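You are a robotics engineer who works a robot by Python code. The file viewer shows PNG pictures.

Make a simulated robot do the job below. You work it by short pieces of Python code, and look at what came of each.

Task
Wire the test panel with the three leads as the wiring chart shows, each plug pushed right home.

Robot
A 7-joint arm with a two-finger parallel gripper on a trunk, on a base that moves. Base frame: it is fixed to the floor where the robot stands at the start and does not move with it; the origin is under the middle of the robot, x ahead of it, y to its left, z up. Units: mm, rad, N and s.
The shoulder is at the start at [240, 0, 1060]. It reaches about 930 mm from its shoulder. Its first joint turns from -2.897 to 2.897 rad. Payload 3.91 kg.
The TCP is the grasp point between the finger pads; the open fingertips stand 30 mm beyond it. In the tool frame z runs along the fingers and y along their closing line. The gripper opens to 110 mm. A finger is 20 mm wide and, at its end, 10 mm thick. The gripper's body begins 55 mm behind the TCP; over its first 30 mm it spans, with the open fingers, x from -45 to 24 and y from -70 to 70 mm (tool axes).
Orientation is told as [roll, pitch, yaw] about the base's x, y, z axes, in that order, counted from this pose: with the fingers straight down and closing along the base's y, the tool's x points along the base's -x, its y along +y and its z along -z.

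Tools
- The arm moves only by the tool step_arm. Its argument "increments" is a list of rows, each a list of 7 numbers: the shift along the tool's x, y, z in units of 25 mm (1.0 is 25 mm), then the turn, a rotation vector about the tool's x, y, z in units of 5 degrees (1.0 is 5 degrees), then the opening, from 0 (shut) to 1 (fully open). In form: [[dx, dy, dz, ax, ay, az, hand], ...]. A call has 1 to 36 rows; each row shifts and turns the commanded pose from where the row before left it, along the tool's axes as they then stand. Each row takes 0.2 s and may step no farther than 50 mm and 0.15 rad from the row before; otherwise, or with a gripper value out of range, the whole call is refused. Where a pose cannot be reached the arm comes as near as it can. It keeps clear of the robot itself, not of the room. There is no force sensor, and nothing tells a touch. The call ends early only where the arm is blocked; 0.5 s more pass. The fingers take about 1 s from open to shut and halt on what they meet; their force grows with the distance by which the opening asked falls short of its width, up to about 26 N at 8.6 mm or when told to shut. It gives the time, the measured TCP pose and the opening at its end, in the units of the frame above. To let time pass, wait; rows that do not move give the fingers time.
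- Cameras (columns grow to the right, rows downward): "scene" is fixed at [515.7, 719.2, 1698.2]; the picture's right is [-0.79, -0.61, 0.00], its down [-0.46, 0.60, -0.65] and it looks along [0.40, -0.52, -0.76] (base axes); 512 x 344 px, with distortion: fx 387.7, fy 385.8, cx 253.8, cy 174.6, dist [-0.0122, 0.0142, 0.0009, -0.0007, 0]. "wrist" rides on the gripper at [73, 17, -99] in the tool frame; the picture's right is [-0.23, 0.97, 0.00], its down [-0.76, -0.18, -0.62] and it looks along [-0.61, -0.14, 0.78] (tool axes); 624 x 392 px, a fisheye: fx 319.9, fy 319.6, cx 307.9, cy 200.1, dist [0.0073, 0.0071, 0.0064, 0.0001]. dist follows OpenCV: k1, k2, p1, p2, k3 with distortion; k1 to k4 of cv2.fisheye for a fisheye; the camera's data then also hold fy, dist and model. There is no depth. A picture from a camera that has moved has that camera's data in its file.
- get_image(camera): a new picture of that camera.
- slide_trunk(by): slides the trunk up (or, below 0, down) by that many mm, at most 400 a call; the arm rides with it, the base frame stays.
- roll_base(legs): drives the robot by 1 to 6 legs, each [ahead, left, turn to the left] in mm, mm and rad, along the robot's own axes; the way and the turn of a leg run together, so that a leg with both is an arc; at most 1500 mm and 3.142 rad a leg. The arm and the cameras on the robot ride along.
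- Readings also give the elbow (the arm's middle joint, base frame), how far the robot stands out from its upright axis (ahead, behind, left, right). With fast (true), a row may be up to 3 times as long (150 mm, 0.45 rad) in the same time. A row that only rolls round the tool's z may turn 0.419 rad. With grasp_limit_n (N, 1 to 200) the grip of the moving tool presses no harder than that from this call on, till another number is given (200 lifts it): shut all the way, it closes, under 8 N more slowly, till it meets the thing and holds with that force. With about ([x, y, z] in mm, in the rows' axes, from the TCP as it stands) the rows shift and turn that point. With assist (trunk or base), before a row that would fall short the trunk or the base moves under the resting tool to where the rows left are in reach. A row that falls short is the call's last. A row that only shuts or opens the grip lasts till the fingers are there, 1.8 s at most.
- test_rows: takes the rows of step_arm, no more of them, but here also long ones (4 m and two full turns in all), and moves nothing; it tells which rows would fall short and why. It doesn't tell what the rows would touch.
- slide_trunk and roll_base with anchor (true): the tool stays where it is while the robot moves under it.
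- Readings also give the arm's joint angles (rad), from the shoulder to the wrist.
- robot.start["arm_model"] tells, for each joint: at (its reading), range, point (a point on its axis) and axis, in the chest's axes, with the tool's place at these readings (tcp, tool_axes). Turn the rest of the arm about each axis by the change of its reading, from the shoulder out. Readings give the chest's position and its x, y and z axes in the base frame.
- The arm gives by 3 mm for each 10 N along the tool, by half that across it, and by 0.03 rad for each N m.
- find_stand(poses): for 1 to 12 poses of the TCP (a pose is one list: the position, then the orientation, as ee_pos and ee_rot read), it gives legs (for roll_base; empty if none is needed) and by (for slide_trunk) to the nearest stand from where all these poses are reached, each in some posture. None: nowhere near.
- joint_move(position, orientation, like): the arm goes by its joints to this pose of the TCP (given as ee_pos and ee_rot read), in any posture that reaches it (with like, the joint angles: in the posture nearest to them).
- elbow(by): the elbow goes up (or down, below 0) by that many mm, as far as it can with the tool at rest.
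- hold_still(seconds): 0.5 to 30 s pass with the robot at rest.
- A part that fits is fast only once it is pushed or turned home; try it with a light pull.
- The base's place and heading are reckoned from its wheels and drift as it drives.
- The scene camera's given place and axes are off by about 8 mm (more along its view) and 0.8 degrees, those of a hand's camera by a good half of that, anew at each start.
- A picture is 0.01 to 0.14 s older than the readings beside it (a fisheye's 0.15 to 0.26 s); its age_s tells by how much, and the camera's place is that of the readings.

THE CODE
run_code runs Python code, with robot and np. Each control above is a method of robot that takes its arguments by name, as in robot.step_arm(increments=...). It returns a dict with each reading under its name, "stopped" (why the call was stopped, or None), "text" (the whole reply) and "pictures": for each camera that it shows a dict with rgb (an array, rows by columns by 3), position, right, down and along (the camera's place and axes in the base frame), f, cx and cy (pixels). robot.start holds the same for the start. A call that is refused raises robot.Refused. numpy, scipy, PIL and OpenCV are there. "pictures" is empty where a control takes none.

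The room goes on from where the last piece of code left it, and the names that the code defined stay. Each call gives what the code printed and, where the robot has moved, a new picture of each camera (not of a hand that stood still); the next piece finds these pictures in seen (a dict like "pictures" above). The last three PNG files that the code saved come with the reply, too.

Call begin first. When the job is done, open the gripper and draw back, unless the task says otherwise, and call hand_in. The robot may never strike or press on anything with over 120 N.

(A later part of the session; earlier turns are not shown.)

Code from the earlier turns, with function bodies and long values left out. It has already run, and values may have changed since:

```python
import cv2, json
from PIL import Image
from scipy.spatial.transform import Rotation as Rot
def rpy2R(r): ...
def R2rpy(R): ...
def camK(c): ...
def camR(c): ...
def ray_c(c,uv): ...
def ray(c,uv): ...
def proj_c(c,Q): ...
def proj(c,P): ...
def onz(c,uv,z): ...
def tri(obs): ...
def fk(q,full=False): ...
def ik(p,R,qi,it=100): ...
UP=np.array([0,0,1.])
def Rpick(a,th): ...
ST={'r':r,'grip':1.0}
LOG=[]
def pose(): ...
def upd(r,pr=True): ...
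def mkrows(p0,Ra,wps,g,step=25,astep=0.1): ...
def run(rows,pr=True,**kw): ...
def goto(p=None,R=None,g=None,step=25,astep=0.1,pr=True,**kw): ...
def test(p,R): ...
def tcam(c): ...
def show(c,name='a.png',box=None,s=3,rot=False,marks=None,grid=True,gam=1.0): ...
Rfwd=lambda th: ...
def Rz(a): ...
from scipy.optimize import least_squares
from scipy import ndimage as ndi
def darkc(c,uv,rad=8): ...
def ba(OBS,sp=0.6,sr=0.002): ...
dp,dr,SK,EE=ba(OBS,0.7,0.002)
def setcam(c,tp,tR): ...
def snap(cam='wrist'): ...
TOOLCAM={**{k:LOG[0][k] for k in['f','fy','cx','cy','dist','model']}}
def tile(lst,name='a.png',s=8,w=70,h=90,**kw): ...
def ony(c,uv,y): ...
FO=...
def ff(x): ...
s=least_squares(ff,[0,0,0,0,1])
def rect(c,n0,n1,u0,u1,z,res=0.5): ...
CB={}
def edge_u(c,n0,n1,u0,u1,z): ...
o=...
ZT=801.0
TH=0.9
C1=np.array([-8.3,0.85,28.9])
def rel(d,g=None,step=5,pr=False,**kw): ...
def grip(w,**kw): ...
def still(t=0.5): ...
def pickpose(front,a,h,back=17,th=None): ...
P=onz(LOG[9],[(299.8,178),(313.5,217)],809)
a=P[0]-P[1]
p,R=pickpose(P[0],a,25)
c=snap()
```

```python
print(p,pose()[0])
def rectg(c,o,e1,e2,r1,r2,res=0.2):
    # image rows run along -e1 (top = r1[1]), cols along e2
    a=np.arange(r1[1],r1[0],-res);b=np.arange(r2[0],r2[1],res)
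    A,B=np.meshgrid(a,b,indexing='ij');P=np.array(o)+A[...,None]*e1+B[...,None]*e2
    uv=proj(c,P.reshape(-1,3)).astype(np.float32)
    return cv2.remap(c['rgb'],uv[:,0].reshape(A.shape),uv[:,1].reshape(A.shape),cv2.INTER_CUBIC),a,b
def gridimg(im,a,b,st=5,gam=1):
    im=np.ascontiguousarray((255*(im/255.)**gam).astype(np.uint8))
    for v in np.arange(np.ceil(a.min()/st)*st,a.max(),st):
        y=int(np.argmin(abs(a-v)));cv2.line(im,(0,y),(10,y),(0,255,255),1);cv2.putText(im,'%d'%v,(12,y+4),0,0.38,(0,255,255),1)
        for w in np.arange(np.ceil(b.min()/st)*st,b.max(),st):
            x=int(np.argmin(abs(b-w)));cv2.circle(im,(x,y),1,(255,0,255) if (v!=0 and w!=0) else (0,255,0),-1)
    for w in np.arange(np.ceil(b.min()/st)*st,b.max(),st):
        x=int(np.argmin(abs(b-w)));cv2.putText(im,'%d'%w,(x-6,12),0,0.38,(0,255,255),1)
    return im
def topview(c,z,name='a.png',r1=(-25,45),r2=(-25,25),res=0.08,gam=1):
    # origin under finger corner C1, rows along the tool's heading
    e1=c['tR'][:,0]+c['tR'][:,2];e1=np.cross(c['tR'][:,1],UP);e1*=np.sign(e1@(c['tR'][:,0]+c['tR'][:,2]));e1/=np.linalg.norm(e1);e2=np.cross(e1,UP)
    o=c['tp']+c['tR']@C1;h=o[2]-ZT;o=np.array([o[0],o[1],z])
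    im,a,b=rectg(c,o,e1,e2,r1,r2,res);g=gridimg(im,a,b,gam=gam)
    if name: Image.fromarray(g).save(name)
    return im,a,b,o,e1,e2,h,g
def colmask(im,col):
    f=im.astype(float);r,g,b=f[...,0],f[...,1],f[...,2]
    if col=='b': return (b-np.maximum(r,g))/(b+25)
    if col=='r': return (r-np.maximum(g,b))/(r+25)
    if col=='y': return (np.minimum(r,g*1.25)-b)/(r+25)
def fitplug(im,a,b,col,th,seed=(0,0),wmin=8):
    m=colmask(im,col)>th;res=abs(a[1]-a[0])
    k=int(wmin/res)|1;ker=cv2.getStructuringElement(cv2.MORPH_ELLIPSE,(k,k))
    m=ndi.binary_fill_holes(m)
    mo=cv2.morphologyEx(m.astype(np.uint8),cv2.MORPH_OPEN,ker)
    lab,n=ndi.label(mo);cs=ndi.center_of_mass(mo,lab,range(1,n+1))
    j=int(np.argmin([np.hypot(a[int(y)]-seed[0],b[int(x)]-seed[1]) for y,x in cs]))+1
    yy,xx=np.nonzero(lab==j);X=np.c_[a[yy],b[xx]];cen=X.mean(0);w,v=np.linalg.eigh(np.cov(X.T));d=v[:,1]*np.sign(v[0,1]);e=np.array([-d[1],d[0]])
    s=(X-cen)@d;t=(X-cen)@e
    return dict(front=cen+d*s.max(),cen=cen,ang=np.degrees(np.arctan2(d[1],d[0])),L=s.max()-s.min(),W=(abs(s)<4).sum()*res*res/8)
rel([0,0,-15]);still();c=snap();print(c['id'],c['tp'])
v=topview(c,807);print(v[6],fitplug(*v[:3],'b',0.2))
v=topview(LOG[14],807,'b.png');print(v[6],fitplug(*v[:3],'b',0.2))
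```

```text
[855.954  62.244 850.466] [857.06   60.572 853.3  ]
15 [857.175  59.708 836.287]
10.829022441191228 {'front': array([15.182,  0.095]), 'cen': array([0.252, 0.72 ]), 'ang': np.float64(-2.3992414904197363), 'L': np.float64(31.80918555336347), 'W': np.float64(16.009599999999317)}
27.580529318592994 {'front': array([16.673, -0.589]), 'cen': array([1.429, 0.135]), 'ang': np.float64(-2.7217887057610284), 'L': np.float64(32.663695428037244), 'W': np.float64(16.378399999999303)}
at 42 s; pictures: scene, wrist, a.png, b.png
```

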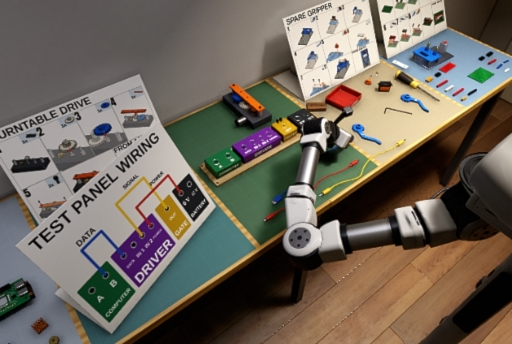

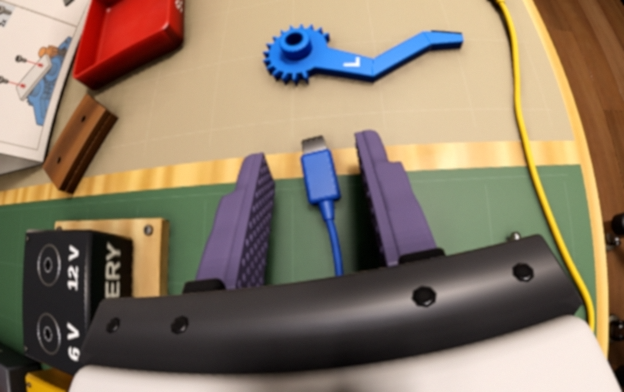

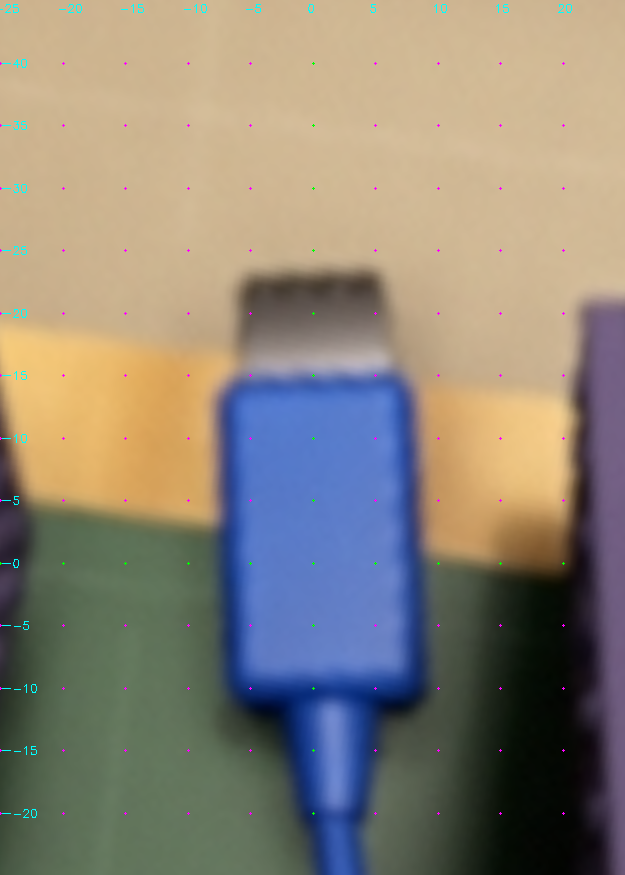

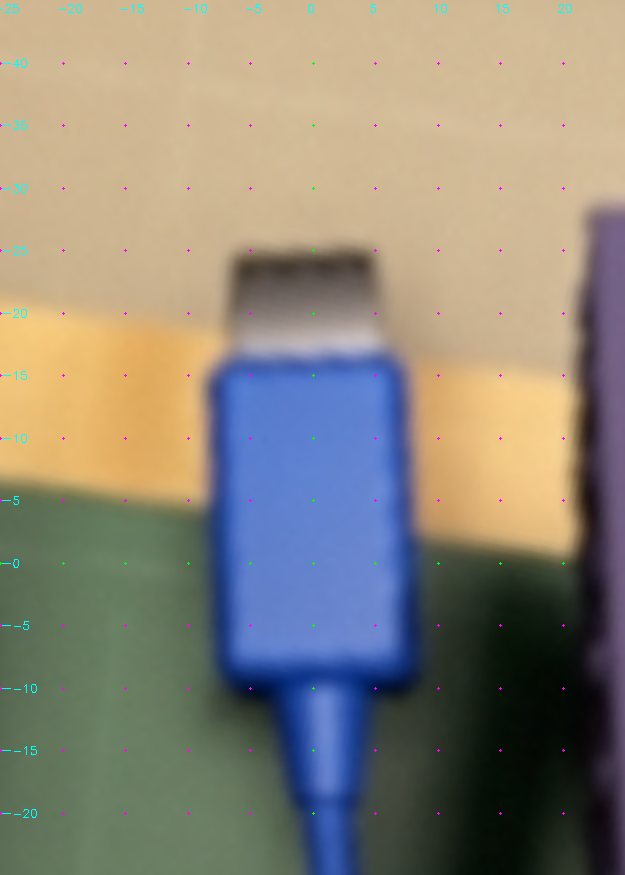

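```python
def relrot(rv,about=C1,d=(0,0,0),pr=False):
    p0,Ra=pose();Rb=Rot.from_rotvec(rv).as_matrix()@Ra
    p1=p0+Ra@about-Rb@about+np.array(d,float)
    return run(mkrows(p0,Ra,[(p1,Rb)],ST['grip'],5,0.04),pr)
def handmask(w):
    m=np.full((392,624),255,np.uint8)
    cv2.fillPoly(m,[np.array([(60,392),(85,280),(330,262),(550,220),(600,300),(624,392)])],0)
    for s in(-1,1):
        P=np.array([(x,s*(w/2+y),z) for x in(-13,15) for y in(-3,22) for z in(-50,35)])
        cv2.fillConvexPoly(m,cv2.convexHull(proj(TOOLCAM,P).astype(np.int32)),0)
    return m
def track(c0,c1,z,extra=None,rotsd=0.002,region=None):
    g0=cv2.cvtColor(c0['rgb'],cv2.COLOR_RGB2GRAY);g1=cv2.cvtColor(c1['rgb'],cv2.COLOR_RGB2GRAY)
    m=handmask(c0['w'])&handmask(c1['w'])
    if extra is not None: m=m&extra
    m=cv2.erode(m,np.ones((15,15),np.uint8))
    p0=cv2.goodFeaturesToTrack(g0,200,0.01,6,mask=m)[:,0]
    P=onz(c0,p0,z);ok=(np.linalg.norm(P-c0['position'],axis=1)<260)&(P[:,0]>705)&((P-c0['position'])@c0['along']>0)
    if region: ok&=region(P)
    p0=p0[ok];P=P[ok]
    g1=np.clip(g1*(g0[m>0].mean()/g1[m>0].mean()),0,255).astype(np.uint8)
    p1,st,err=cv2.calcOpticalFlowPyrLK(g0,g1,p0,proj(c1,P).astype(np.float32),winSize=(15,15),maxLevel=1,flags=cv2.OPTFLOW_USE_INITIAL_FLOW)
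    ok=st[:,0]>0;P=P[ok];p1=p1[ok];c=dict(c1)
    def f(x):
        setcam(c,c1['tp']+x[:3],Rot.from_rotvec(x[3:]).as_matrix()@c1['tR'])
        return np.r_[((proj(c,P)-p1)/0.15).ravel(),x[3:]/0.01]
    s=least_squares(f,np.zeros(6),x_scale=[1,1,1,.01,.01,.01],loss='soft_l1');s=least_squares(f,s.x,x_scale=[1,1,1,.01,.01,.01],loss='cauchy');f(s.x)
    c['fit']=(len(P),round(float(np.median(abs(s.fun))*0.15),3));return c
v=topview(c,807,None);e1=v[4]
relrot([0,0,np.radians(2.4)],d=-1.7*e1+0.7*v[5]-[0,0,4]);still();c0=snap();print(c0['tp']+c0['tR']@C1)
cp=c0
for i in range(5):
    rel([0,0,-1.5]);still();c=snap();cc=track(cp,c,807);cp=cc
    print(c['id'],'read',c['tp']+c['tR']@C1,'vis',cc['tp']+cc['tR']@C1,cc['fit'])
v=topview(cc,807);print(v[6],fitplug(*v[:3],'b',0.2))
```

```text
[858.718  43.432 808.351]
17 read [859.593  43.942 807.199] vis [858.782  43.377 807.257] (105, 0.07)
18 read [859.632  44.065 805.925] vis [858.72   43.308 805.714] (108, 0.076)
19 read [859.898  44.56  804.597] vis [859.233  44.101 804.28 ] (110, 0.103)
20 read [858.925  44.334 802.538] vis [859.209  44.057 801.786] (115, 0.105)
21 read [859.435  43.939 802.487] vis [859.172  44.073 801.767] (118, 0.048)
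0.7673009659488343 {'front': array([17.799,  1.092]), 'cen': array([2.771, 1.078]), 'ang': np.float64(0.05499157967524862), 'L': np.float64(32.078449569817764), 'W': np.float64(15.995999999999317)}
at 48 s; pictures: scene, wrist, a.png
```

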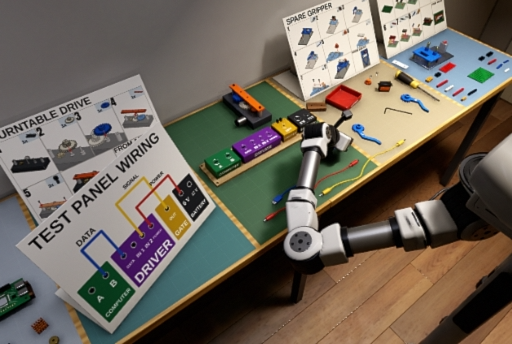

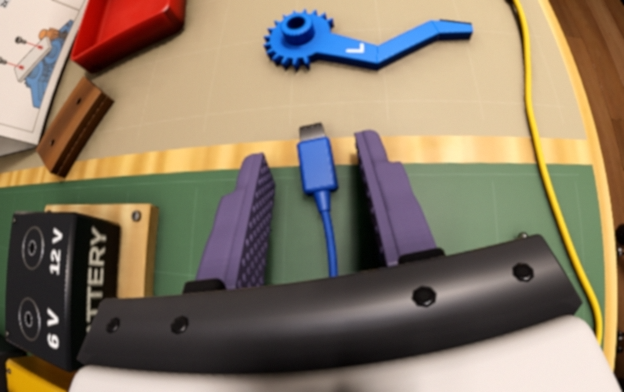

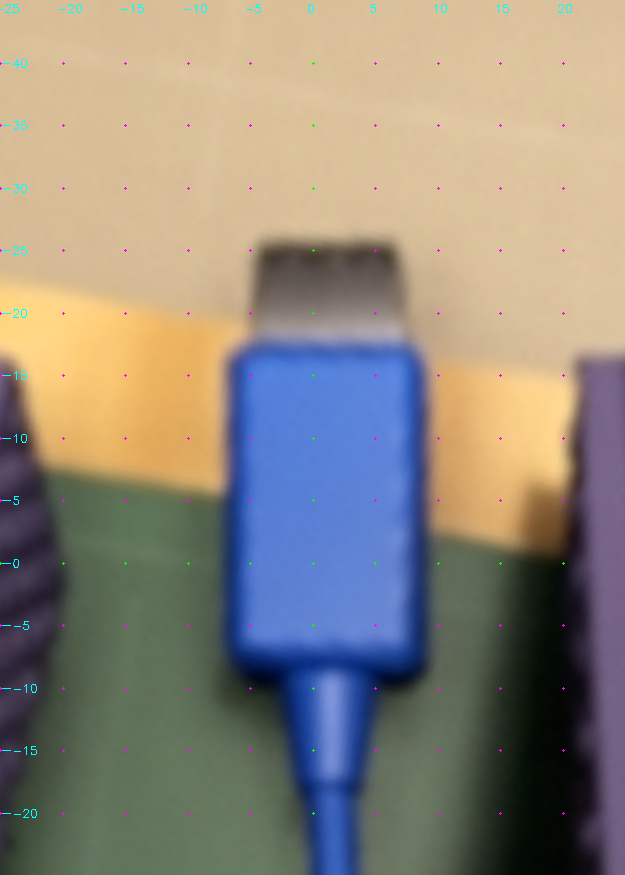

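```python
def c1pos(c): return c['tp']+c['tR']@C1
for d in [-1.2,-1.0]:
    rel([0,0,d]);still();c=snap();cc=track(cp,c,807);cp=cc
    print(c['id'],'read',c1pos(c),'vis',c1pos(cc),cc['fit'],ST['r']['joint angles'],ST['r']['chest position'])
    if c1pos(cc)[2]>801.4: continue
```

```text
22 read [859.494  43.926 802.524] vis [859.144  44.09  801.749] (117, 0.045) [-1.08, 1.19, 1.6, 1.998, 1.449, 0.916, 0.627] [335.2, 113.1, 1054.1]
23 read [858.685  44.036 802.453] vis [859.116  44.107 801.735] (117, 0.036) [-1.082, 1.189, 1.6, 1.998, 1.447, 0.915, 0.628] [335.1, 113.2, 1054.1]
at 50 s; pictures: scene, wrist
```

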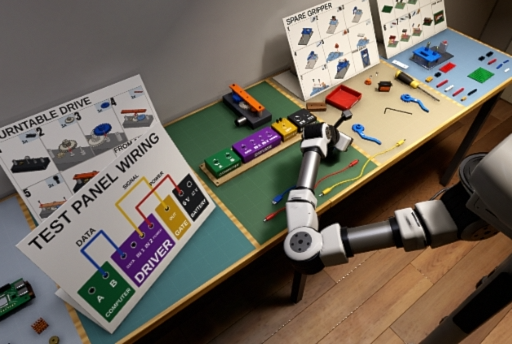

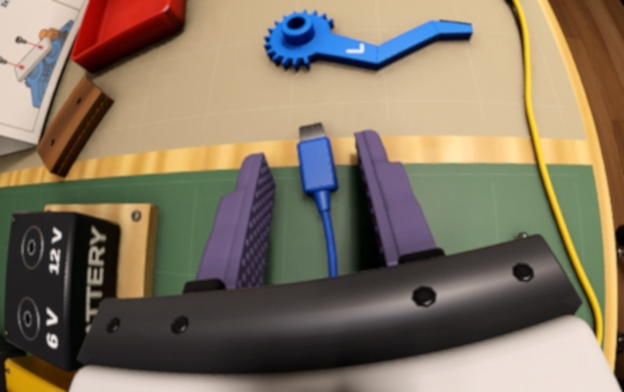

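```python
ZT=802.2;zc=c1pos(cp)[2];CT=cp
rel(np.array([0,0,3.0])+0.8*v[5]);still();c=snap();cp=track(cp,c,807);print(c1pos(c),c1pos(cp)-[0,0,zc])
if c1pos(cp)[2]-zc<0.1:
    rel([0,0,0.7]);still();c=snap();cp=track(cp,c,807);print(c1pos(c),c1pos(cp)-[0,0,zc])
```

```text
[859.034  44.823 802.716] [859.066  44.061  -0.001]
[857.772  43.82  802.563] [857.566  43.669  -0.135]
at 52 s; pictures: scene, wrist
```

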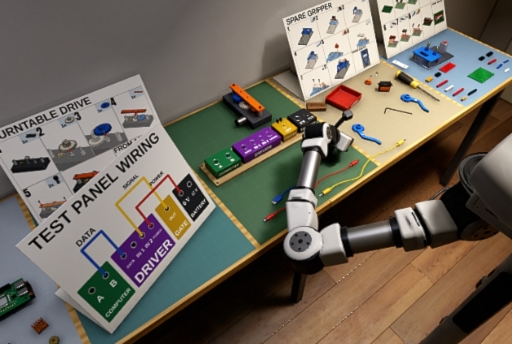

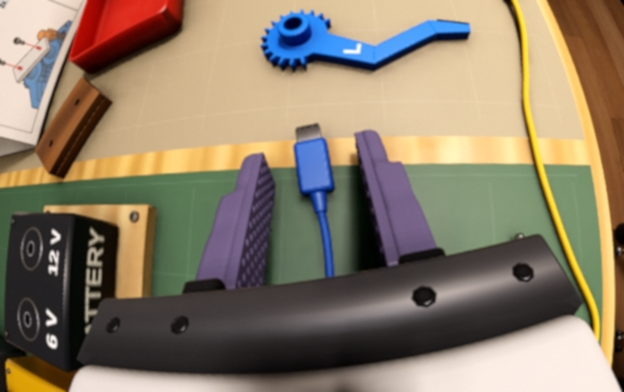

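```python
rel([0,0,0.5]);still();c=snap();cp=track(cp,c,807);print(c1pos(c),c1pos(cp)-[0,0,zc])
v=topview(cp,zc+5,None);print(fitplug(*v[:3],'b',0.2))
grip(20);grip(0);still();c=snap();cg=track(cp,c,807);print(c['id'],c1pos(cg)-[0,0,zc],c['w'])
v=topview(cg,zc+5);show(c,'b.png',box=(260,100,370,240),s=7)
```

```text
[857.832  43.833 802.566] [857.682  43.79   -0.081]
{'front': array([17.96 , -0.436]), 'cen': array([ 2.88 , -0.435]), 'ang': np.float64(-0.003277091319010397), 'L': np.float64(32.2401921259367), 'W': np.float64(16.085599999999314)}
t 53.4 p [856.757  61.629 825.5  ] z [ 0.146 -0.77  -0.622] x [ 0.111 -0.612  0.783] w 19.9 q [-1.082  1.194  1.6    2.004  1.452  0.916  0.621] stop None
t 54.2 p [856.785  61.533 825.5  ] z [ 0.146 -0.77  -0.622] x [ 0.111 -0.612  0.783] w 14.9 q [-1.082  1.194  1.6    2.004  1.452  0.916  0.623] stop None
27 [858.199  44.619  -0.02 ] 14.9
at 55 s; pictures: scene, wrist, a.png, b.png
```

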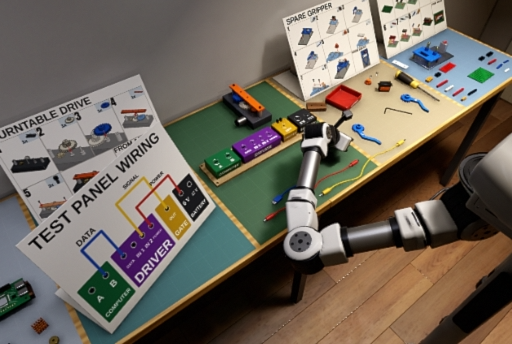

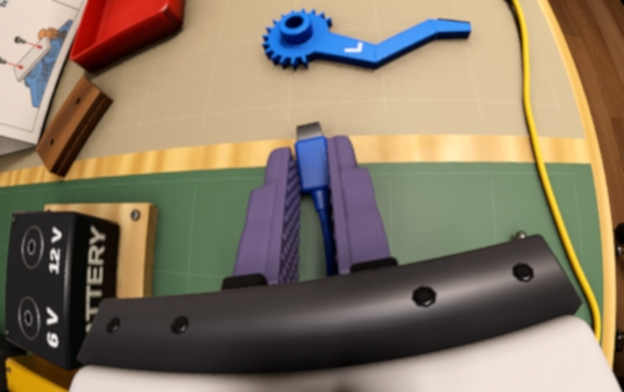

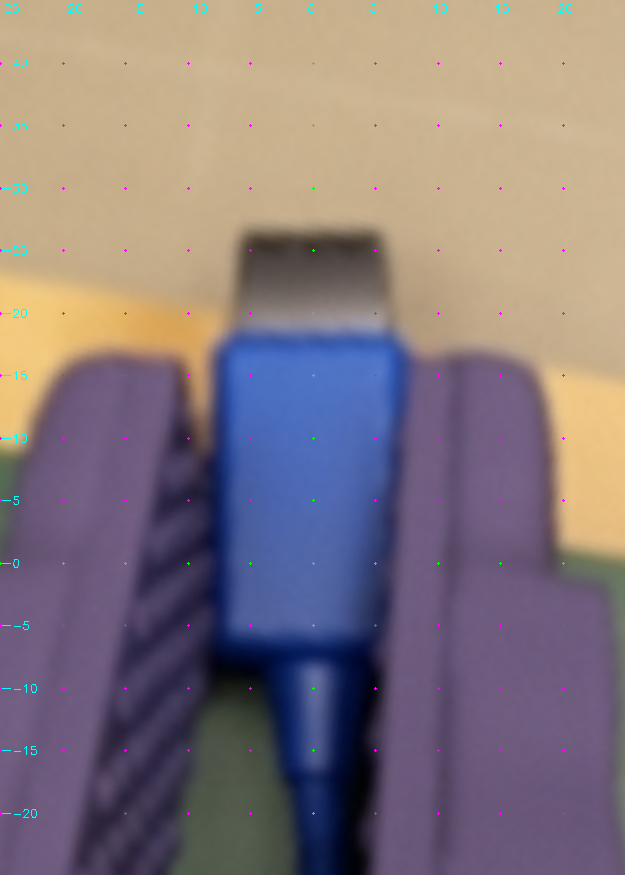

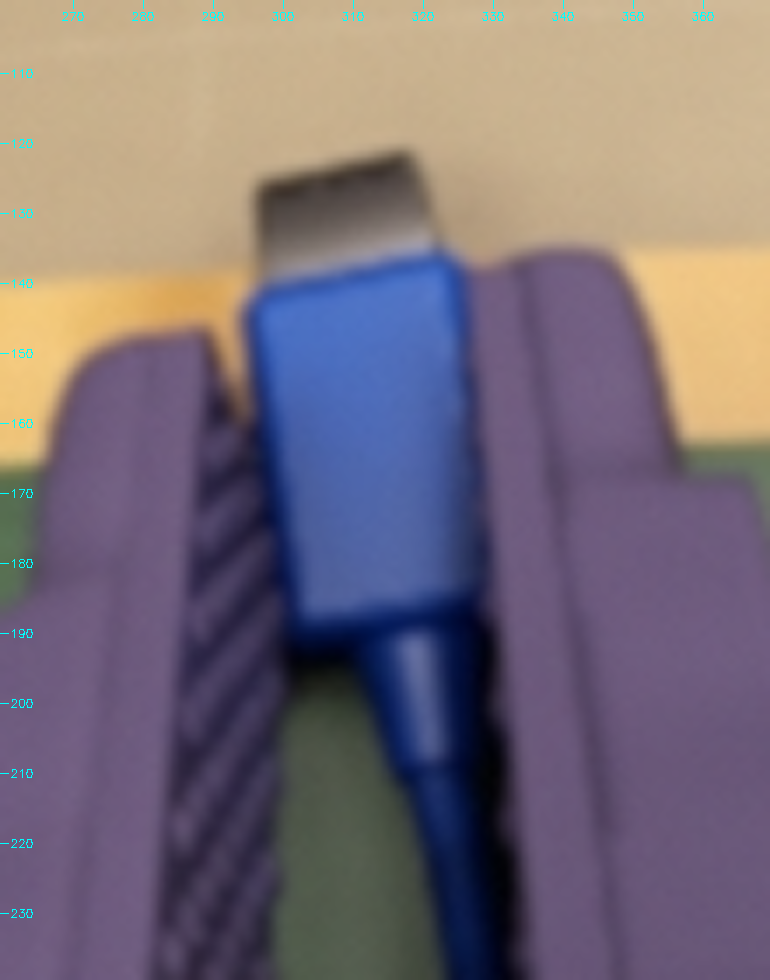

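```python
def inhand(c,tipd,hax,lat=0.0,zc=None):
    v=topview(c,807,None);e1,e2=v[4],v[5];o=c1pos(c).copy();o[2]=(o[2] if zc is None else zc)+hax
    tip=o+tipd*e1+lat*e2
    return dict(tip=c['tR'].T@(tip-c['tp']),a=c['tR'].T@e1,up=c['tR'].T@UP)
H=inhand(cg,26.2,4.0,-0.1,zc);print(H)
ROWYAW=0.0135
def Rins(H,yaw=0.0):
    h=Rz(ROWYAW+yaw)@np.array([-1.,0,0]);A=np.c_[-UP,h,np.cross(-UP,h)];B=np.c_[H['a'],H['up'],np.cross(H['a'],H['up'])]
    return A@B.T
def tipgo(P,R,**kw): return goto(np.array(P)-R@H['tip'],R,**kw)
def tipnow():
    p,R=pose();return p+R@H['tip']
rel([0,0,10],step=3);rel([0,15,50],step=10);still();c=snap();print(c['w'])
show(c,'b.png',box=(260,100,370,240),s=7)
Ri=Rins(H);print(Ri)
tipgo([880,150,890],Rz(1.2)@Rfwd(-0.1),step=15,astep=0.07)
```

```text
{'tip': array([11.   ,  0.755, 47.069]), 'a': array([0.616, 0.   , 0.788]), 'up': array([ 0.788,  0.001, -0.616])}
14.9
[[-0.788 -0.015  0.616]
 [-0.012  1.     0.009]
 [-0.616 -0.    -0.788]]
t 61.1 p [886.823 163.654 936.   ] z [-0.038 -0.094 -0.995] x [-0.356 -0.929  0.102] w 14.9 q [-0.859  1.726  1.477  1.77   1.312  1.578  1.012] stop None
at 61 s; pictures: scene, wrist, b.png
```

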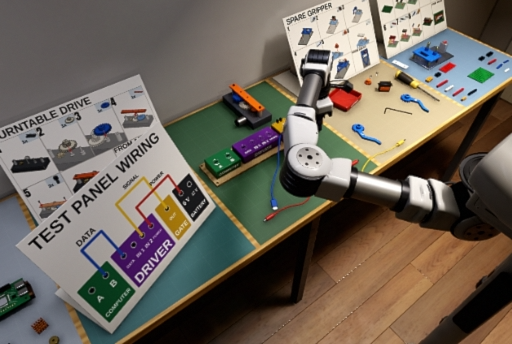

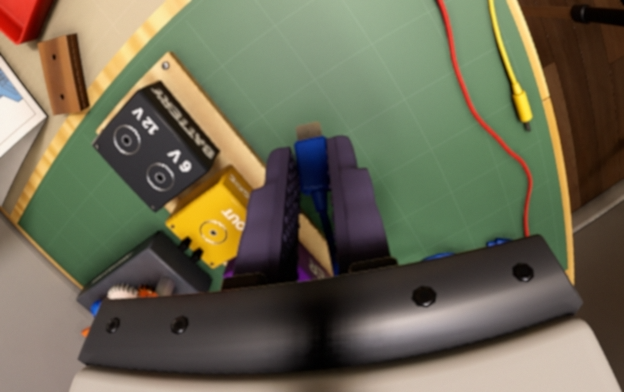

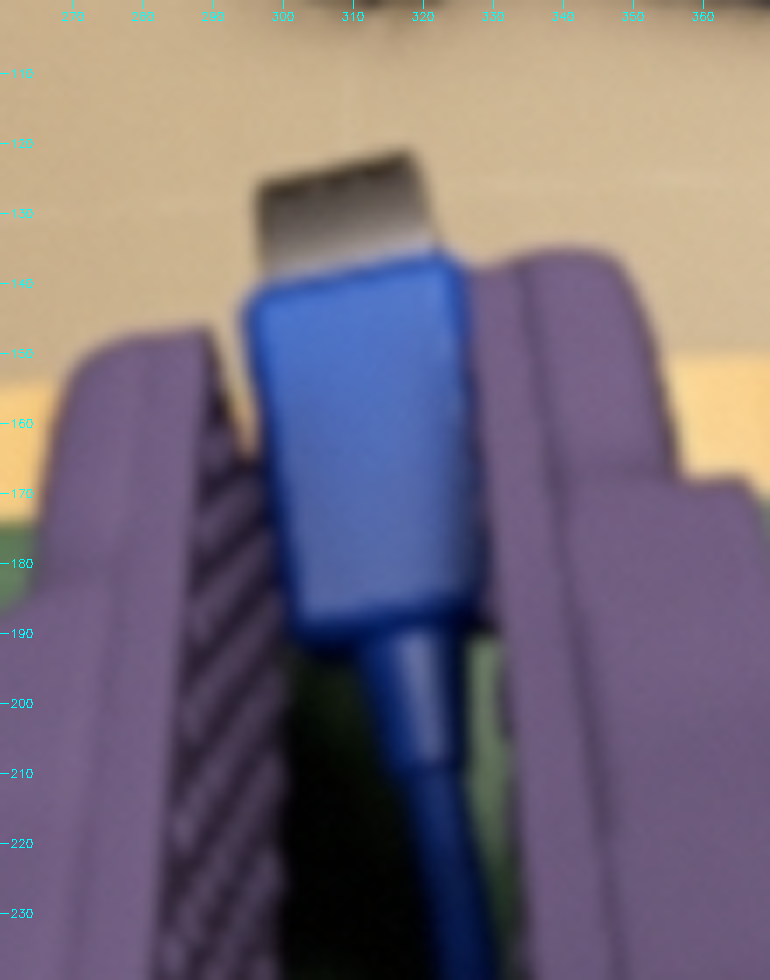

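```python
tipgo([950,270,890],Ri,step=15,astep=0.07)
tipgo(SK['DATA']+[0,0,25],Ri,step=15);still();c=snap();print(c['id'],tipnow())
show(c,'a.png',s=2);sc=snap('scene');show(sc,'b.png',box=(150,80,400,260),s=5)
```

```text
t 65.5 p [928.643 269.671 933.4  ] z [ 0.619  0.009 -0.785] x [-0.785 -0.006 -0.619] w 14.9 q [-1.215  1.745  1.557  2.105  1.984  1.108  2.093] stop None
t 67.3 p [978.856 358.015 914.   ] z [ 0.614  0.007 -0.789] x [-0.789 -0.016 -0.614] w 14.9 q [-1.248  1.695  1.607  1.857  1.902  0.981  2.37 ] stop None
29 [998.655 358.608 870.19 ]
at 68 s; pictures: scene, wrist, a.png, b.png
```

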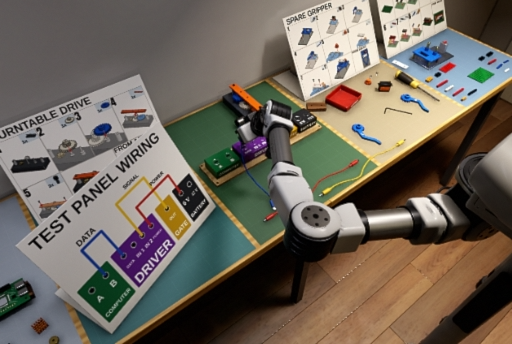

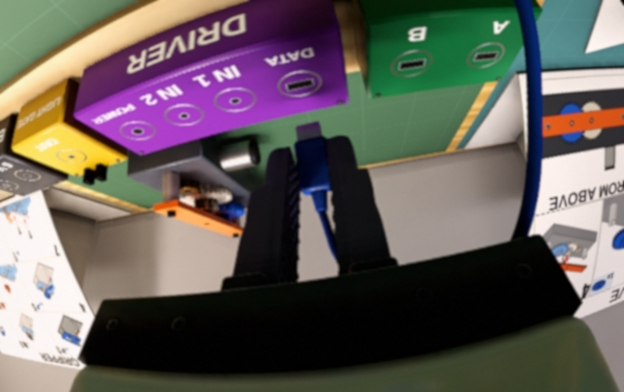

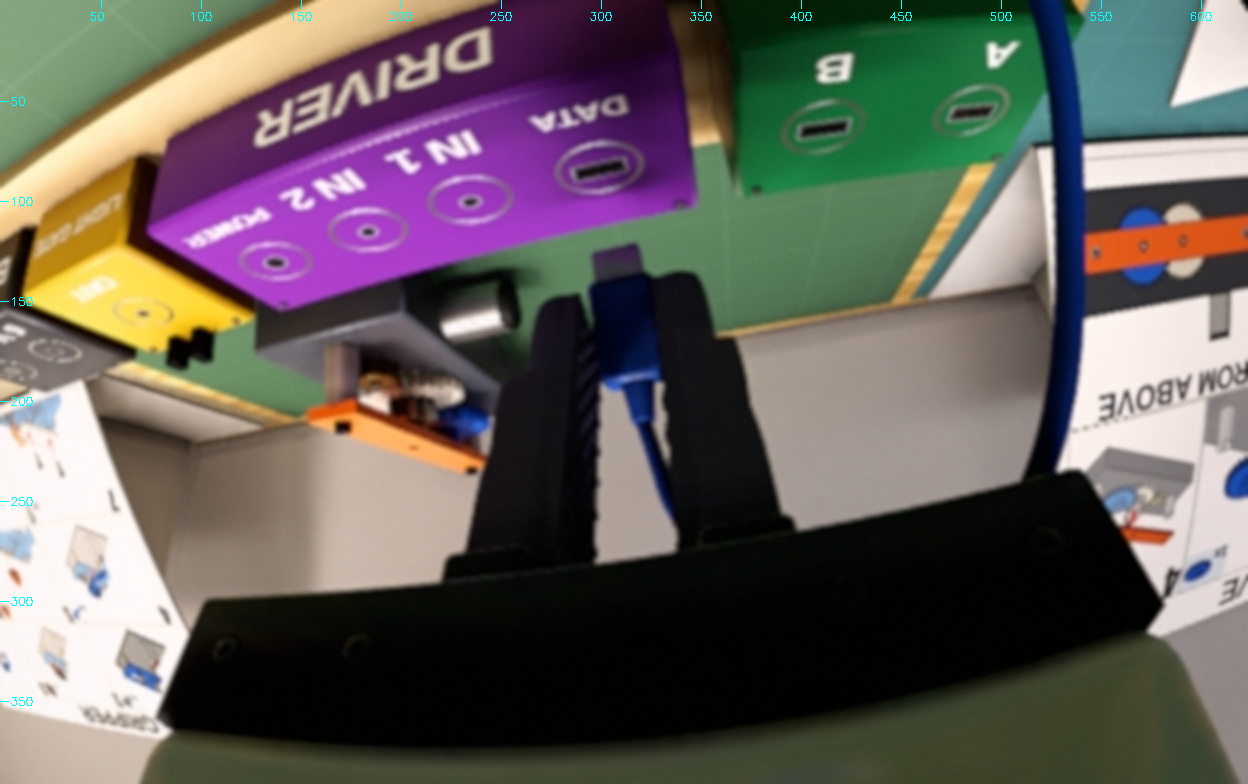

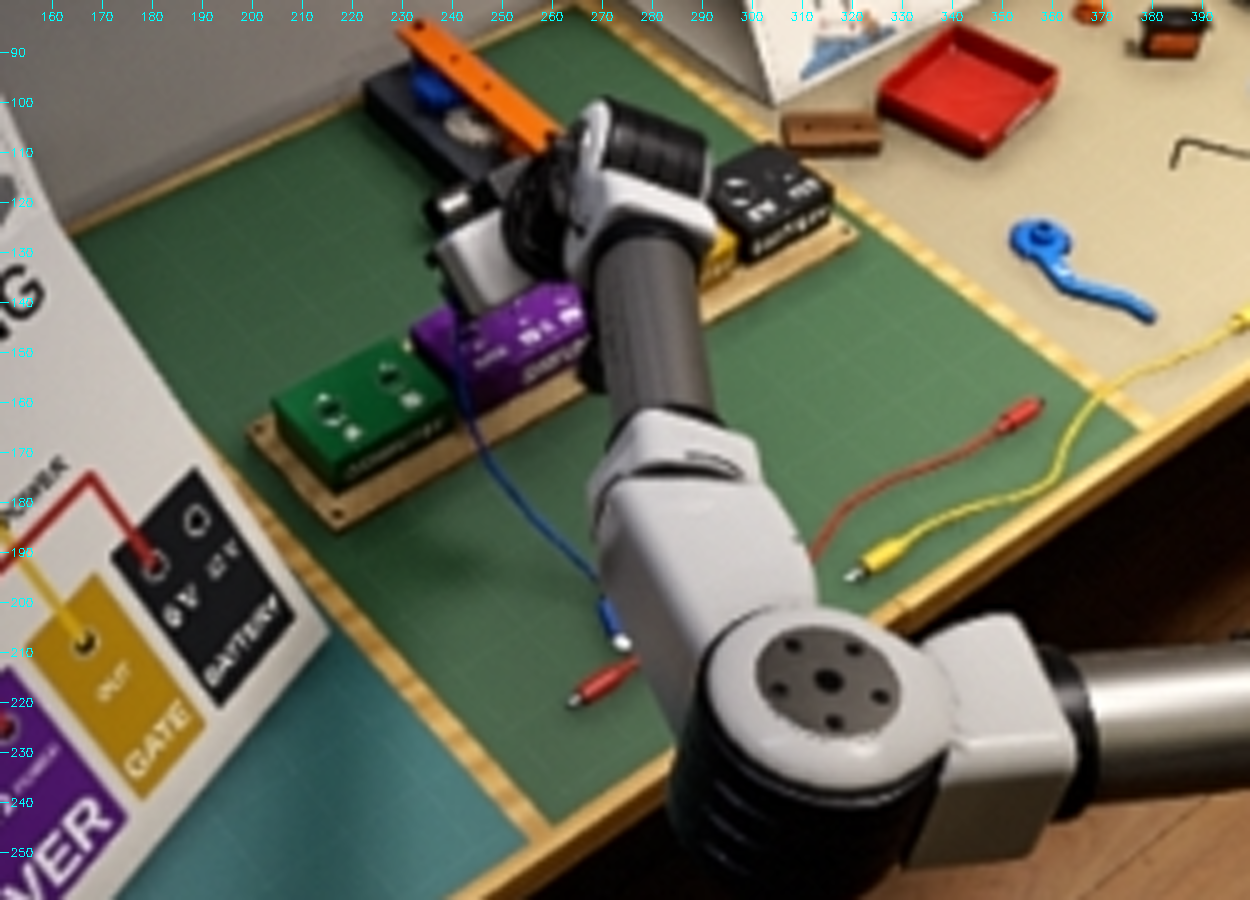

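```python
USED=set()
def pnp(c,skip=(),pr=False,init=None):
    c=dict(c);tp0,tR0=c['tp'],c['tR']
    if init is not None: setcam(c,tp0+init,tR0)
    # coarse: look for the image shift that puts all sockets on dark spots with light rims
    g=c['rgb'].astype(float).max(2);dog=(ndi.gaussian_filter(g,4)-ndi.gaussian_filter(g,1.3))/(ndi.gaussian_filter(g,4)+20)
    ks=[k for k in SK if k not in USED and k not in skip]
    uv=proj(c,np.array([SK[k] for k in ks]));ok=(uv[:,0]>12)&(uv[:,0]<612)&(uv[:,1]>12)&(uv[:,1]<380)
    ks=[k for k,o in zip(ks,ok) if o];P=np.array([SK[k] for k in ks]);best=None
    for dy in np.arange(-5,5.1,.5):
        for dz in np.arange(-5,5.1,.5):
            q=proj(c,P-np.array([0,dy,dz]));sc=ndi.map_coordinates(dog,[q[:,1],q[:,0]],order=1).sum()
            if best is None or sc>best[0]: best=(sc,q)
    ob=[]
    for k,q in zip(ks,best[1]):
        try: d=darkc(c,q,24 if k in('A','B','DATA') else 8)
        except Exception as e: d=None
        if d is not None and np.linalg.norm(d-q)<3.5: ob.append((k,d))
    P=np.array([SK[k] for k,_ in ob]);Q=np.array([q for _,q in ob])
    def f(x):
        setcam(c,tp0+x[:3],Rot.from_rotvec(x[3:]).as_matrix()@tR0)
        return np.r_[((proj(c,P)-Q)/0.15).ravel(),x[3:]/0.004,x[:3]/3]
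    s=least_squares(f,np.zeros(6),x_scale=[1,1,1,.01,.01,.01],loss='soft_l1');f(s.x)
    c['fit']=dict(zip([k for k,_ in ob],np.round(s.fun[:-6].reshape(-1,2)*.15,2).tolist()));c['corr']=s.x*[1,1,1,1000,1000,1000]
    if pr: print(c['fit'],c['corr'])
    return c
def state(c,k,pr=True):
    tip=c['tp']+c['tR']@H['tip']-SK[k];a=c['tR']@H['a'];up=c['tR']@H['up']
    yaw=np.arctan2(-up[1],-up[0])-ROWYAW
    if pr: print('id',c['id'],'tip-socket',tip,'axis',a,'yaw',round(yaw,4))
    return tip,a,yaw
cc=pnp(c,pr=True);t,a,yaw=state(cc,'DATA')
rel(np.array([0,0,8])-t);still();c=snap();cc=pnp(c,pr=True);t,a,yaw=state(cc,'DATA')
def zoom(cc,k,name='a.png',gam=0.6,s=10,box=(255,85,365,185)):
    tip=cc['tp']+cc['tR']@H['tip']
    show(cc,name,box=box,s=s,gam=gam,marks=[proj(cc,SK[k]),proj(cc,tip)])
zoom(cc,'DATA')
```

```text
{'A': [-0.02, 0.1], 'B': [0.11, 0.01], 'DATA': [-0.61, -0.0], 'IN1': [0.07, -0.1], 'IN2': [0.01, -0.03], 'OUT': [-0.26, -0.03], 'POW': [0.02, -0.06], 'V6': [0.4, 0.34]} [ 1.901 -0.766 -1.549  0.68  -0.094  2.214]
id 29 tip-socket [ 0.718  0.643 24.422] axis [-0.003 -0.002 -1.   ] yaw 0.0054
{'A': [-0.01, 0.21], 'B': [0.1, -0.01], 'DATA': [-1.14, -1.51], 'IN1': [0.01, -0.0], 'IN2': [0.04, -0.03], 'OUT': [0.01, 0.11], 'POW': [0.04, 0.01]} [ 1.28  -0.083 -1.603  1.482 -0.004  1.423]
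id 31 tip-socket [-0.531 -1.494  7.592] axis [-0.002 -0.002 -1.   ] yaw 0.0035
at 69 s; pictures: scene, wrist, a.png
```

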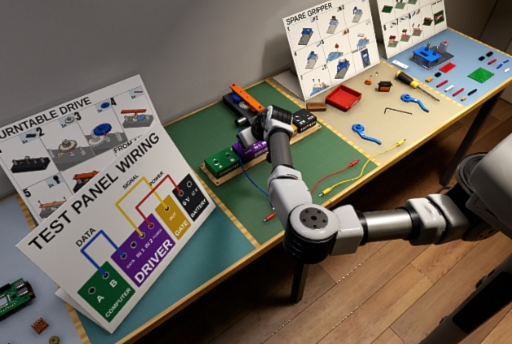

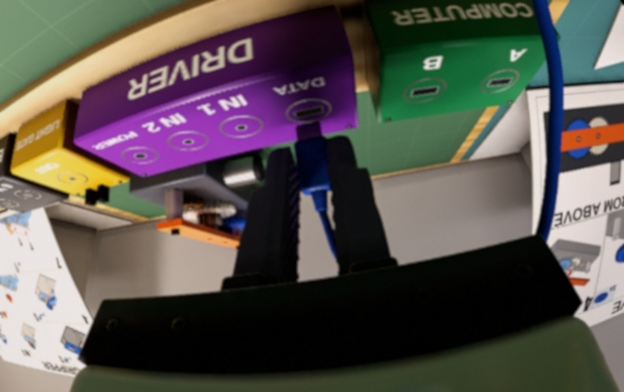

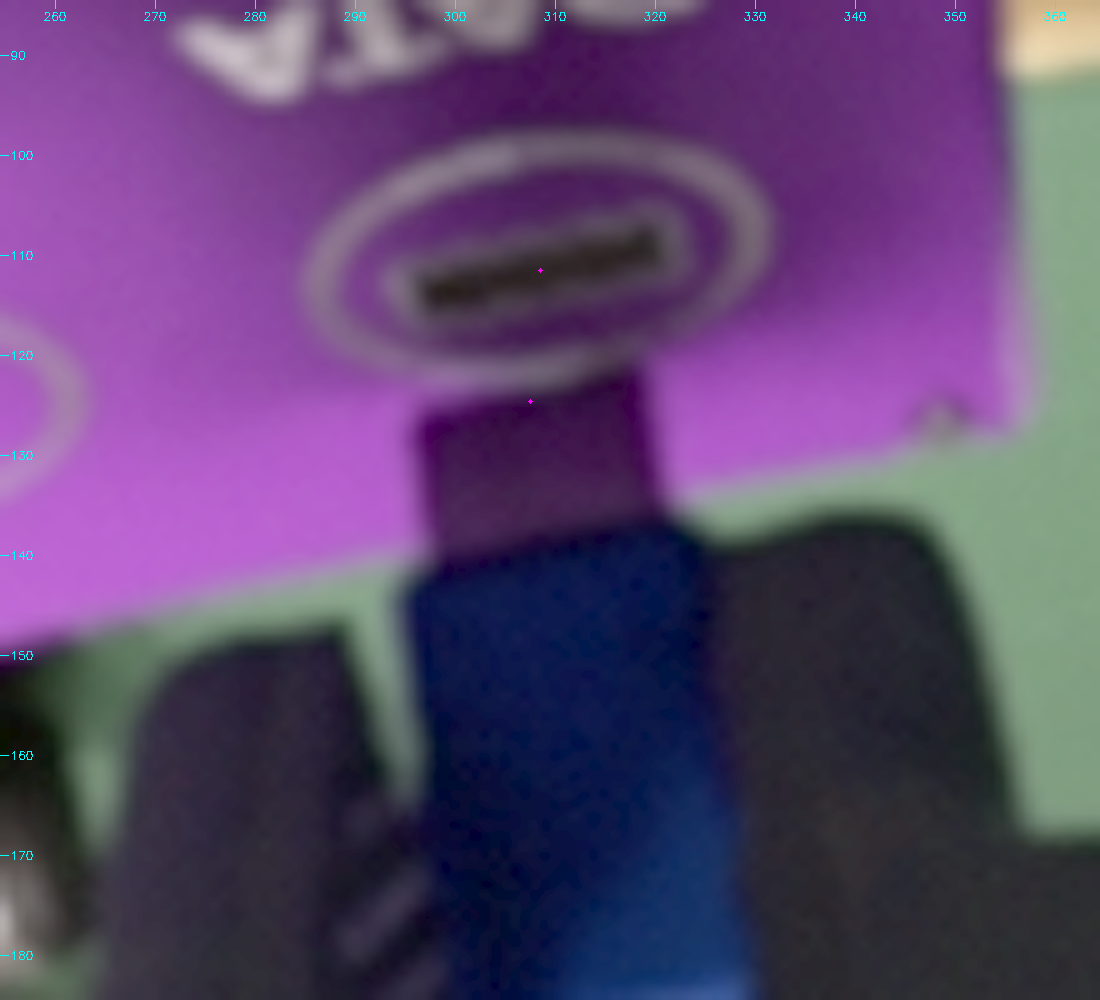

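```python
H['tip']=H['tip']-0.5*H['a']
def look(k,pr=True):
    global c,cc
    still(0.5);c=snap();cc=pnp(c,skip=(k,));return state(cc,k,pr)
def servo(k,tgt,n=6,tol=0.25,gain=0.7):
    for i in range(n):
        t,a,yaw=look(k);e=np.array(tgt,float)-t
        if np.abs(e[:2]).max()<tol and abs(e[2])<0.8: break
        rel(e*gain)
    return t
t=servo('DATA',[0,0,2.5]);print(cc['fit']);zoom(cc,'DATA')
```

```text
id 32 tip-socket [-0.423 -1.295  8.224] axis [-0.002 -0.002 -1.   ] yaw 0.0031
id 33 tip-socket [-0.643  0.071  4.225] axis [-0.003 -0.002 -1.   ] yaw 0.0042
id 34 tip-socket [0.298 0.774 2.799] axis [-0.002 -0.001 -1.   ] yaw 0.0046
id 35 tip-socket [0.236 0.715 2.863] axis [-0.002 -0.001 -1.   ] yaw 0.0046
id 36 tip-socket [ 0.447 -0.675  1.803] axis [-0.002 -0.002 -1.   ] yaw 0.0037
id 37 tip-socket [-0.373 -0.2    2.774] axis [-0.002 -0.001 -1.   ] yaw 0.0035
{'A': [0.09, 0.11], 'B': [-0.12, -0.06], 'IN1': [-0.04, -0.01], 'IN2': [0.0, -0.12], 'OUT': [-0.06, 0.11], 'POW': [0.17, 0.0]}
at 75 s; pictures: scene, wrist, a.png
```

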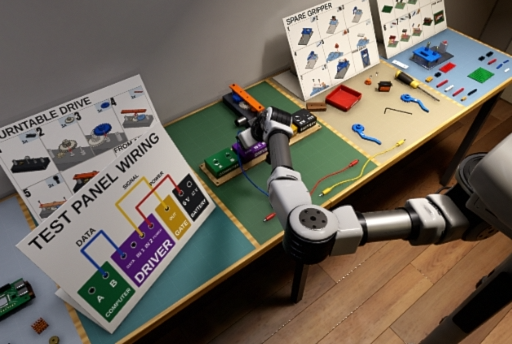

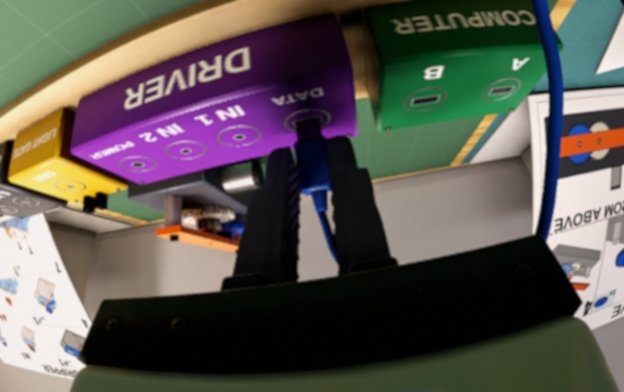

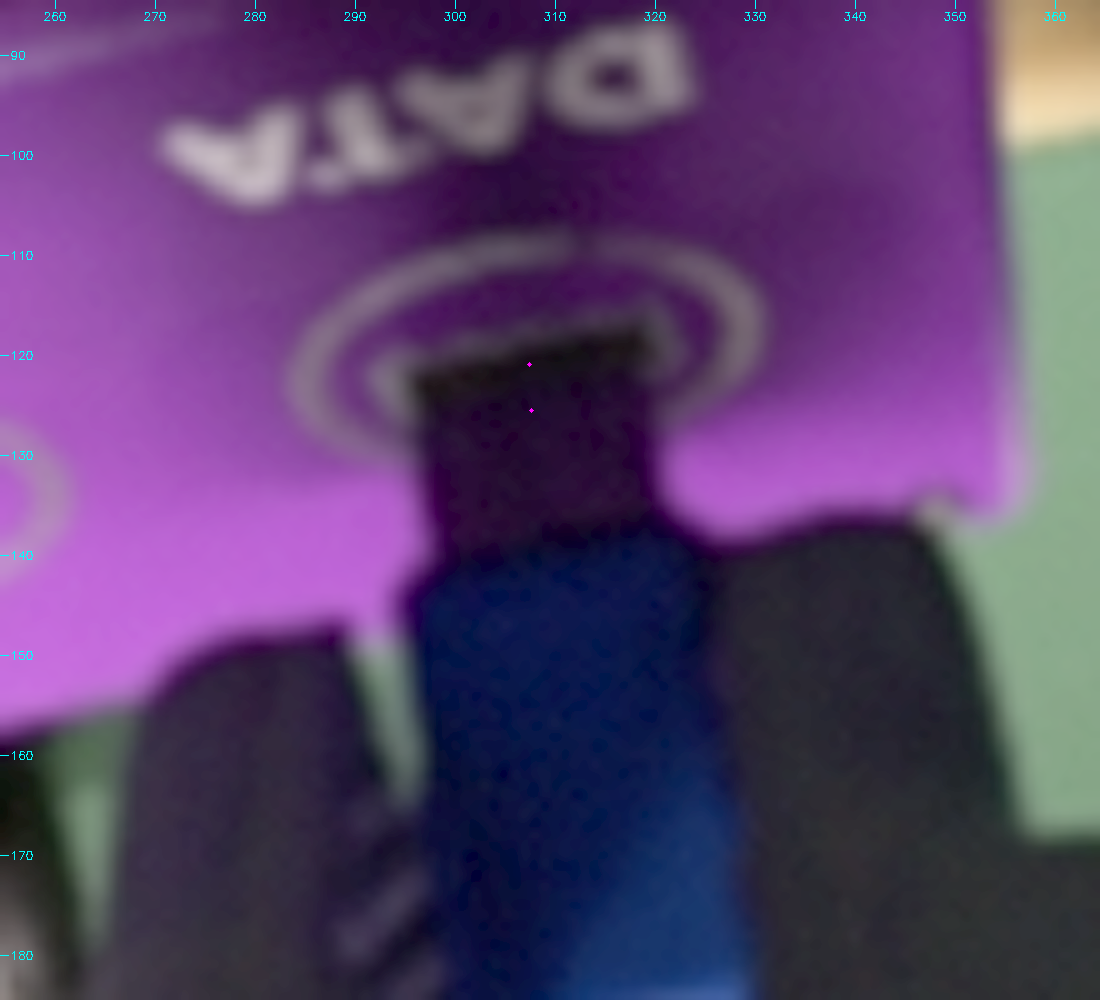

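```python
def strip(cs,k,name='a.png',gam=0.55,box=(275,100,345,200),s=5):
    Image.fromarray(np.hstack([show(x,None,box=box,s=s,gam=gam,marks=[proj(x,SK[k])]) for x in cs])).save(name)
cs=[]
t,a,yaw=look('DATA')
for i in range(4):
    rel([-0.3*t[0],-0.3*t[1],-1.5]);t,a,yaw=look('DATA');cs.append(cc)
strip(cs,'DATA')
```

```text
id 38 tip-socket [ 0.514 -0.674  2.794] axis [-0.003 -0.001 -1.   ] yaw 0.0058
id 39 tip-socket [-0.383 -0.067  1.715] axis [-0.003 -0.001 -1.   ] yaw 0.0038
id 40 tip-socket [-0.252 -0.001  0.231] axis [ 0.001 -0.001 -1.   ] yaw 0.004
id 41 tip-socket [-0.159 -0.058 -0.676] axis [ 0.001 -0.001 -1.   ] yaw 0.0042
id 42 tip-socket [-0.186 -0.097 -1.303] axis [ 0.003  0.    -1.   ] yaw 0.0046
at 80 s; pictures: scene, wrist, a.png
```

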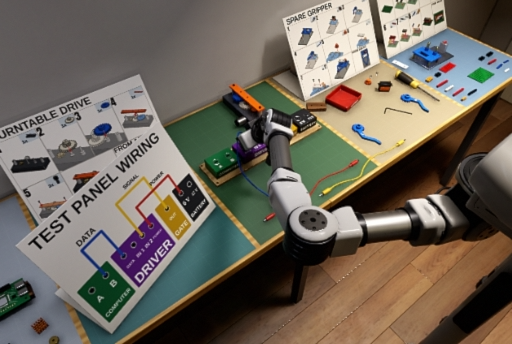

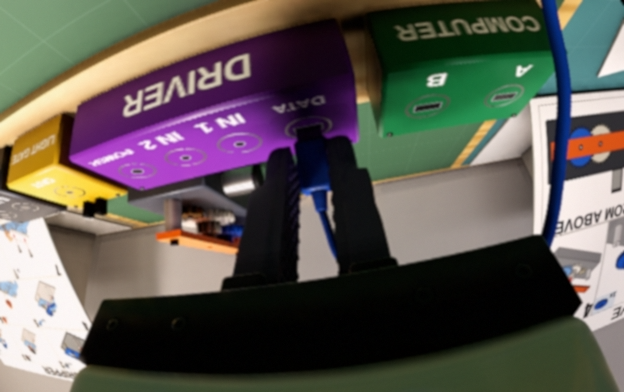

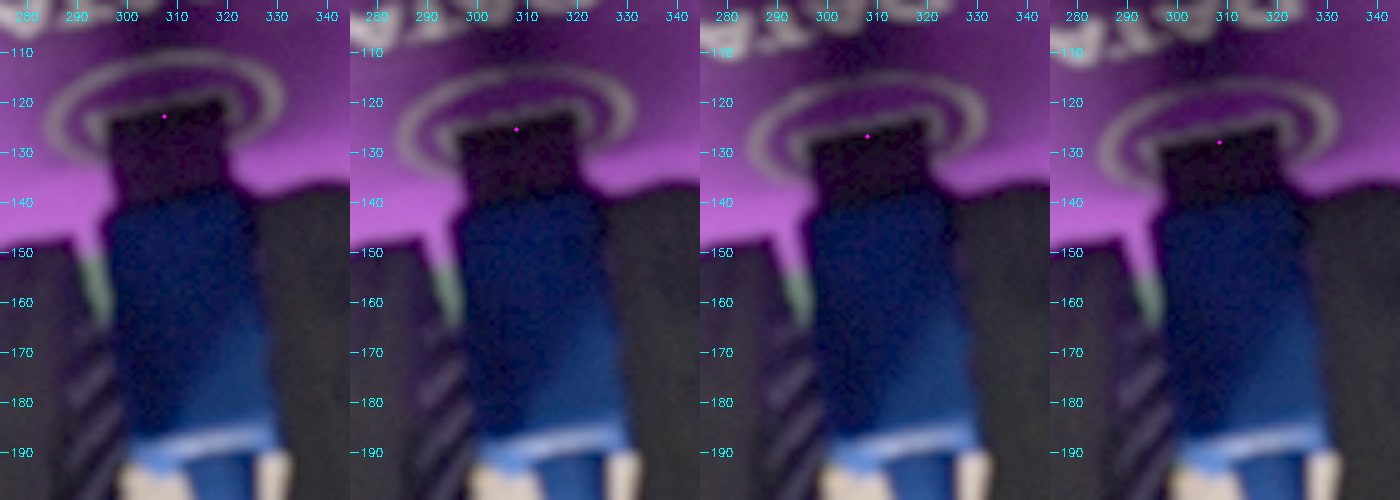

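```python
def plugview(c,H,res=0.1,r1=(-55,8),r2=(-14,14),off=0.0):
    # rectify in the tool frame on the plane through the plug's axis; 0 = nominal tip
    tc=dict(TOOLCAM);tc['rgb']=c['rgb']
    return rectg(tc,H['tip']+off*H['up'],H['a'],np.cross(H['a'],H['up']),r1,r2,res)
def plugstrip(cs,name='a.png',gam=0.5,**kw):
    o=[]
    for x in cs:
        im,a,b=plugview(x,H,**kw);o.append(gridimg(im,a,b,gam=gam)[::-1][::-1])
    Image.fromarray(np.hstack(o)).save(name)
plugstrip([LOG[i] for i in(27,31,39,41,42)],res=0.1,off=3,r2=(-13,13))
```

```text
at 80 s; pictures: a.png
```

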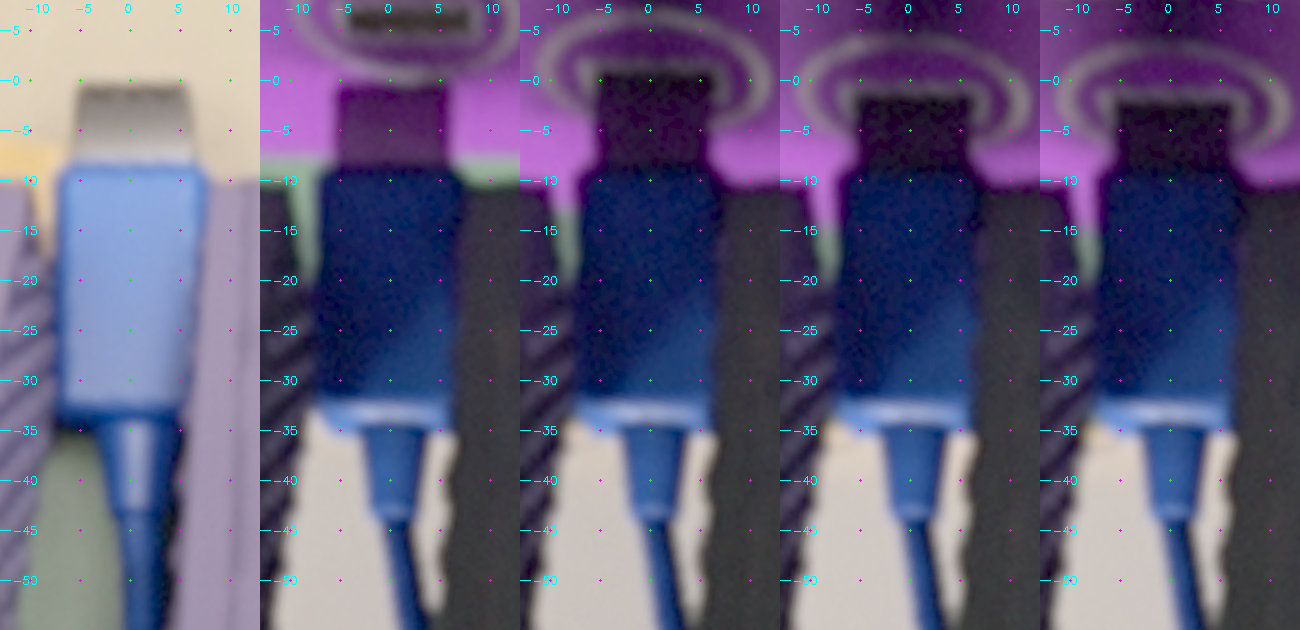

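```python
import matplotlib; matplotlib.use('Agg'); import matplotlib.pyplot as plt
fig,ax=plt.subplots(2,1,figsize=(13,8))
for i in (31,38,39,40,41,42):
    im,a,b=plugview(LOG[i],H,off=3);f=im.astype(float)
    m=(b>-4)&(b<3);ax[0].plot(a,(f[:,m,2]-f[:,m,0]).mean(1),label=str(i));m=(b>-1.5)&(b<1.5);ax[1].plot(a,f[:,m,1].mean(1))
ax[0].set_xlim(-16,4);ax[1].set_xlim(-48,-28);ax[0].legend();ax[0].grid();ax[1].grid();plt.tight_layout();plt.savefig('a.png');plt.close()
```

```text
Traceback (most recent call last):
  File "code31", line 2, in <module>
    import matplotlib; matplotlib.use('Agg'); import matplotlib.pyplot as plt
    ^^^^^^^^^^^^^^^^^
ModuleNotFoundError: No module named 'matplotlib'
at 80 s; pictures: none, as the robot has not moved
```

```python
def edge(a,prof,lo,hi,sgn):
    d=sgn*np.gradient(ndi.gaussian_filter1d(prof,4));d[(a<lo)|(a>hi)]=0;k=d.argmax();w=np.clip(d-0.5*d[k],0,None);w[abs(np.arange(len(d))-k)>15]=0
    return round(float((w*a).sum()/w.sum()),2)
def usbedges(c):
    im,a,b=plugview(c,H,off=3);f=im.astype(float);m=(b>-4)&(b<3);m2=(b>-1.5)&(b<1.5)
    return edge(a,(f[:,m,2]-f[:,m,0]).mean(1),-13,-6,1),edge(a,f[:,m2,1].mean(1),-35,-29,1),edge(a,f[:,m2,1].mean(1),-37,-31,-1),edge(a,f[:,m2,1].mean(1),-47,-41,-1)
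for i in (29,31,38,39,40,41,42): print(i,usbedges(LOG[i]))
```

```text
29 (-9.09, -32.26, -34.12, -43.75)
31 (-9.34, -32.28, -34.13, -43.71)
38 (-9.54, -32.27, -34.14, -43.71)
39 (-9.62, -32.28, -34.14, -43.68)
40 (-9.61, -32.27, -34.14, -43.67)
41 (-9.64, -32.27, -34.14, -43.7)
42 (-9.73, -32.28, -34.14, -43.7)
at 80 s; pictures: none, as the robot has not moved
```

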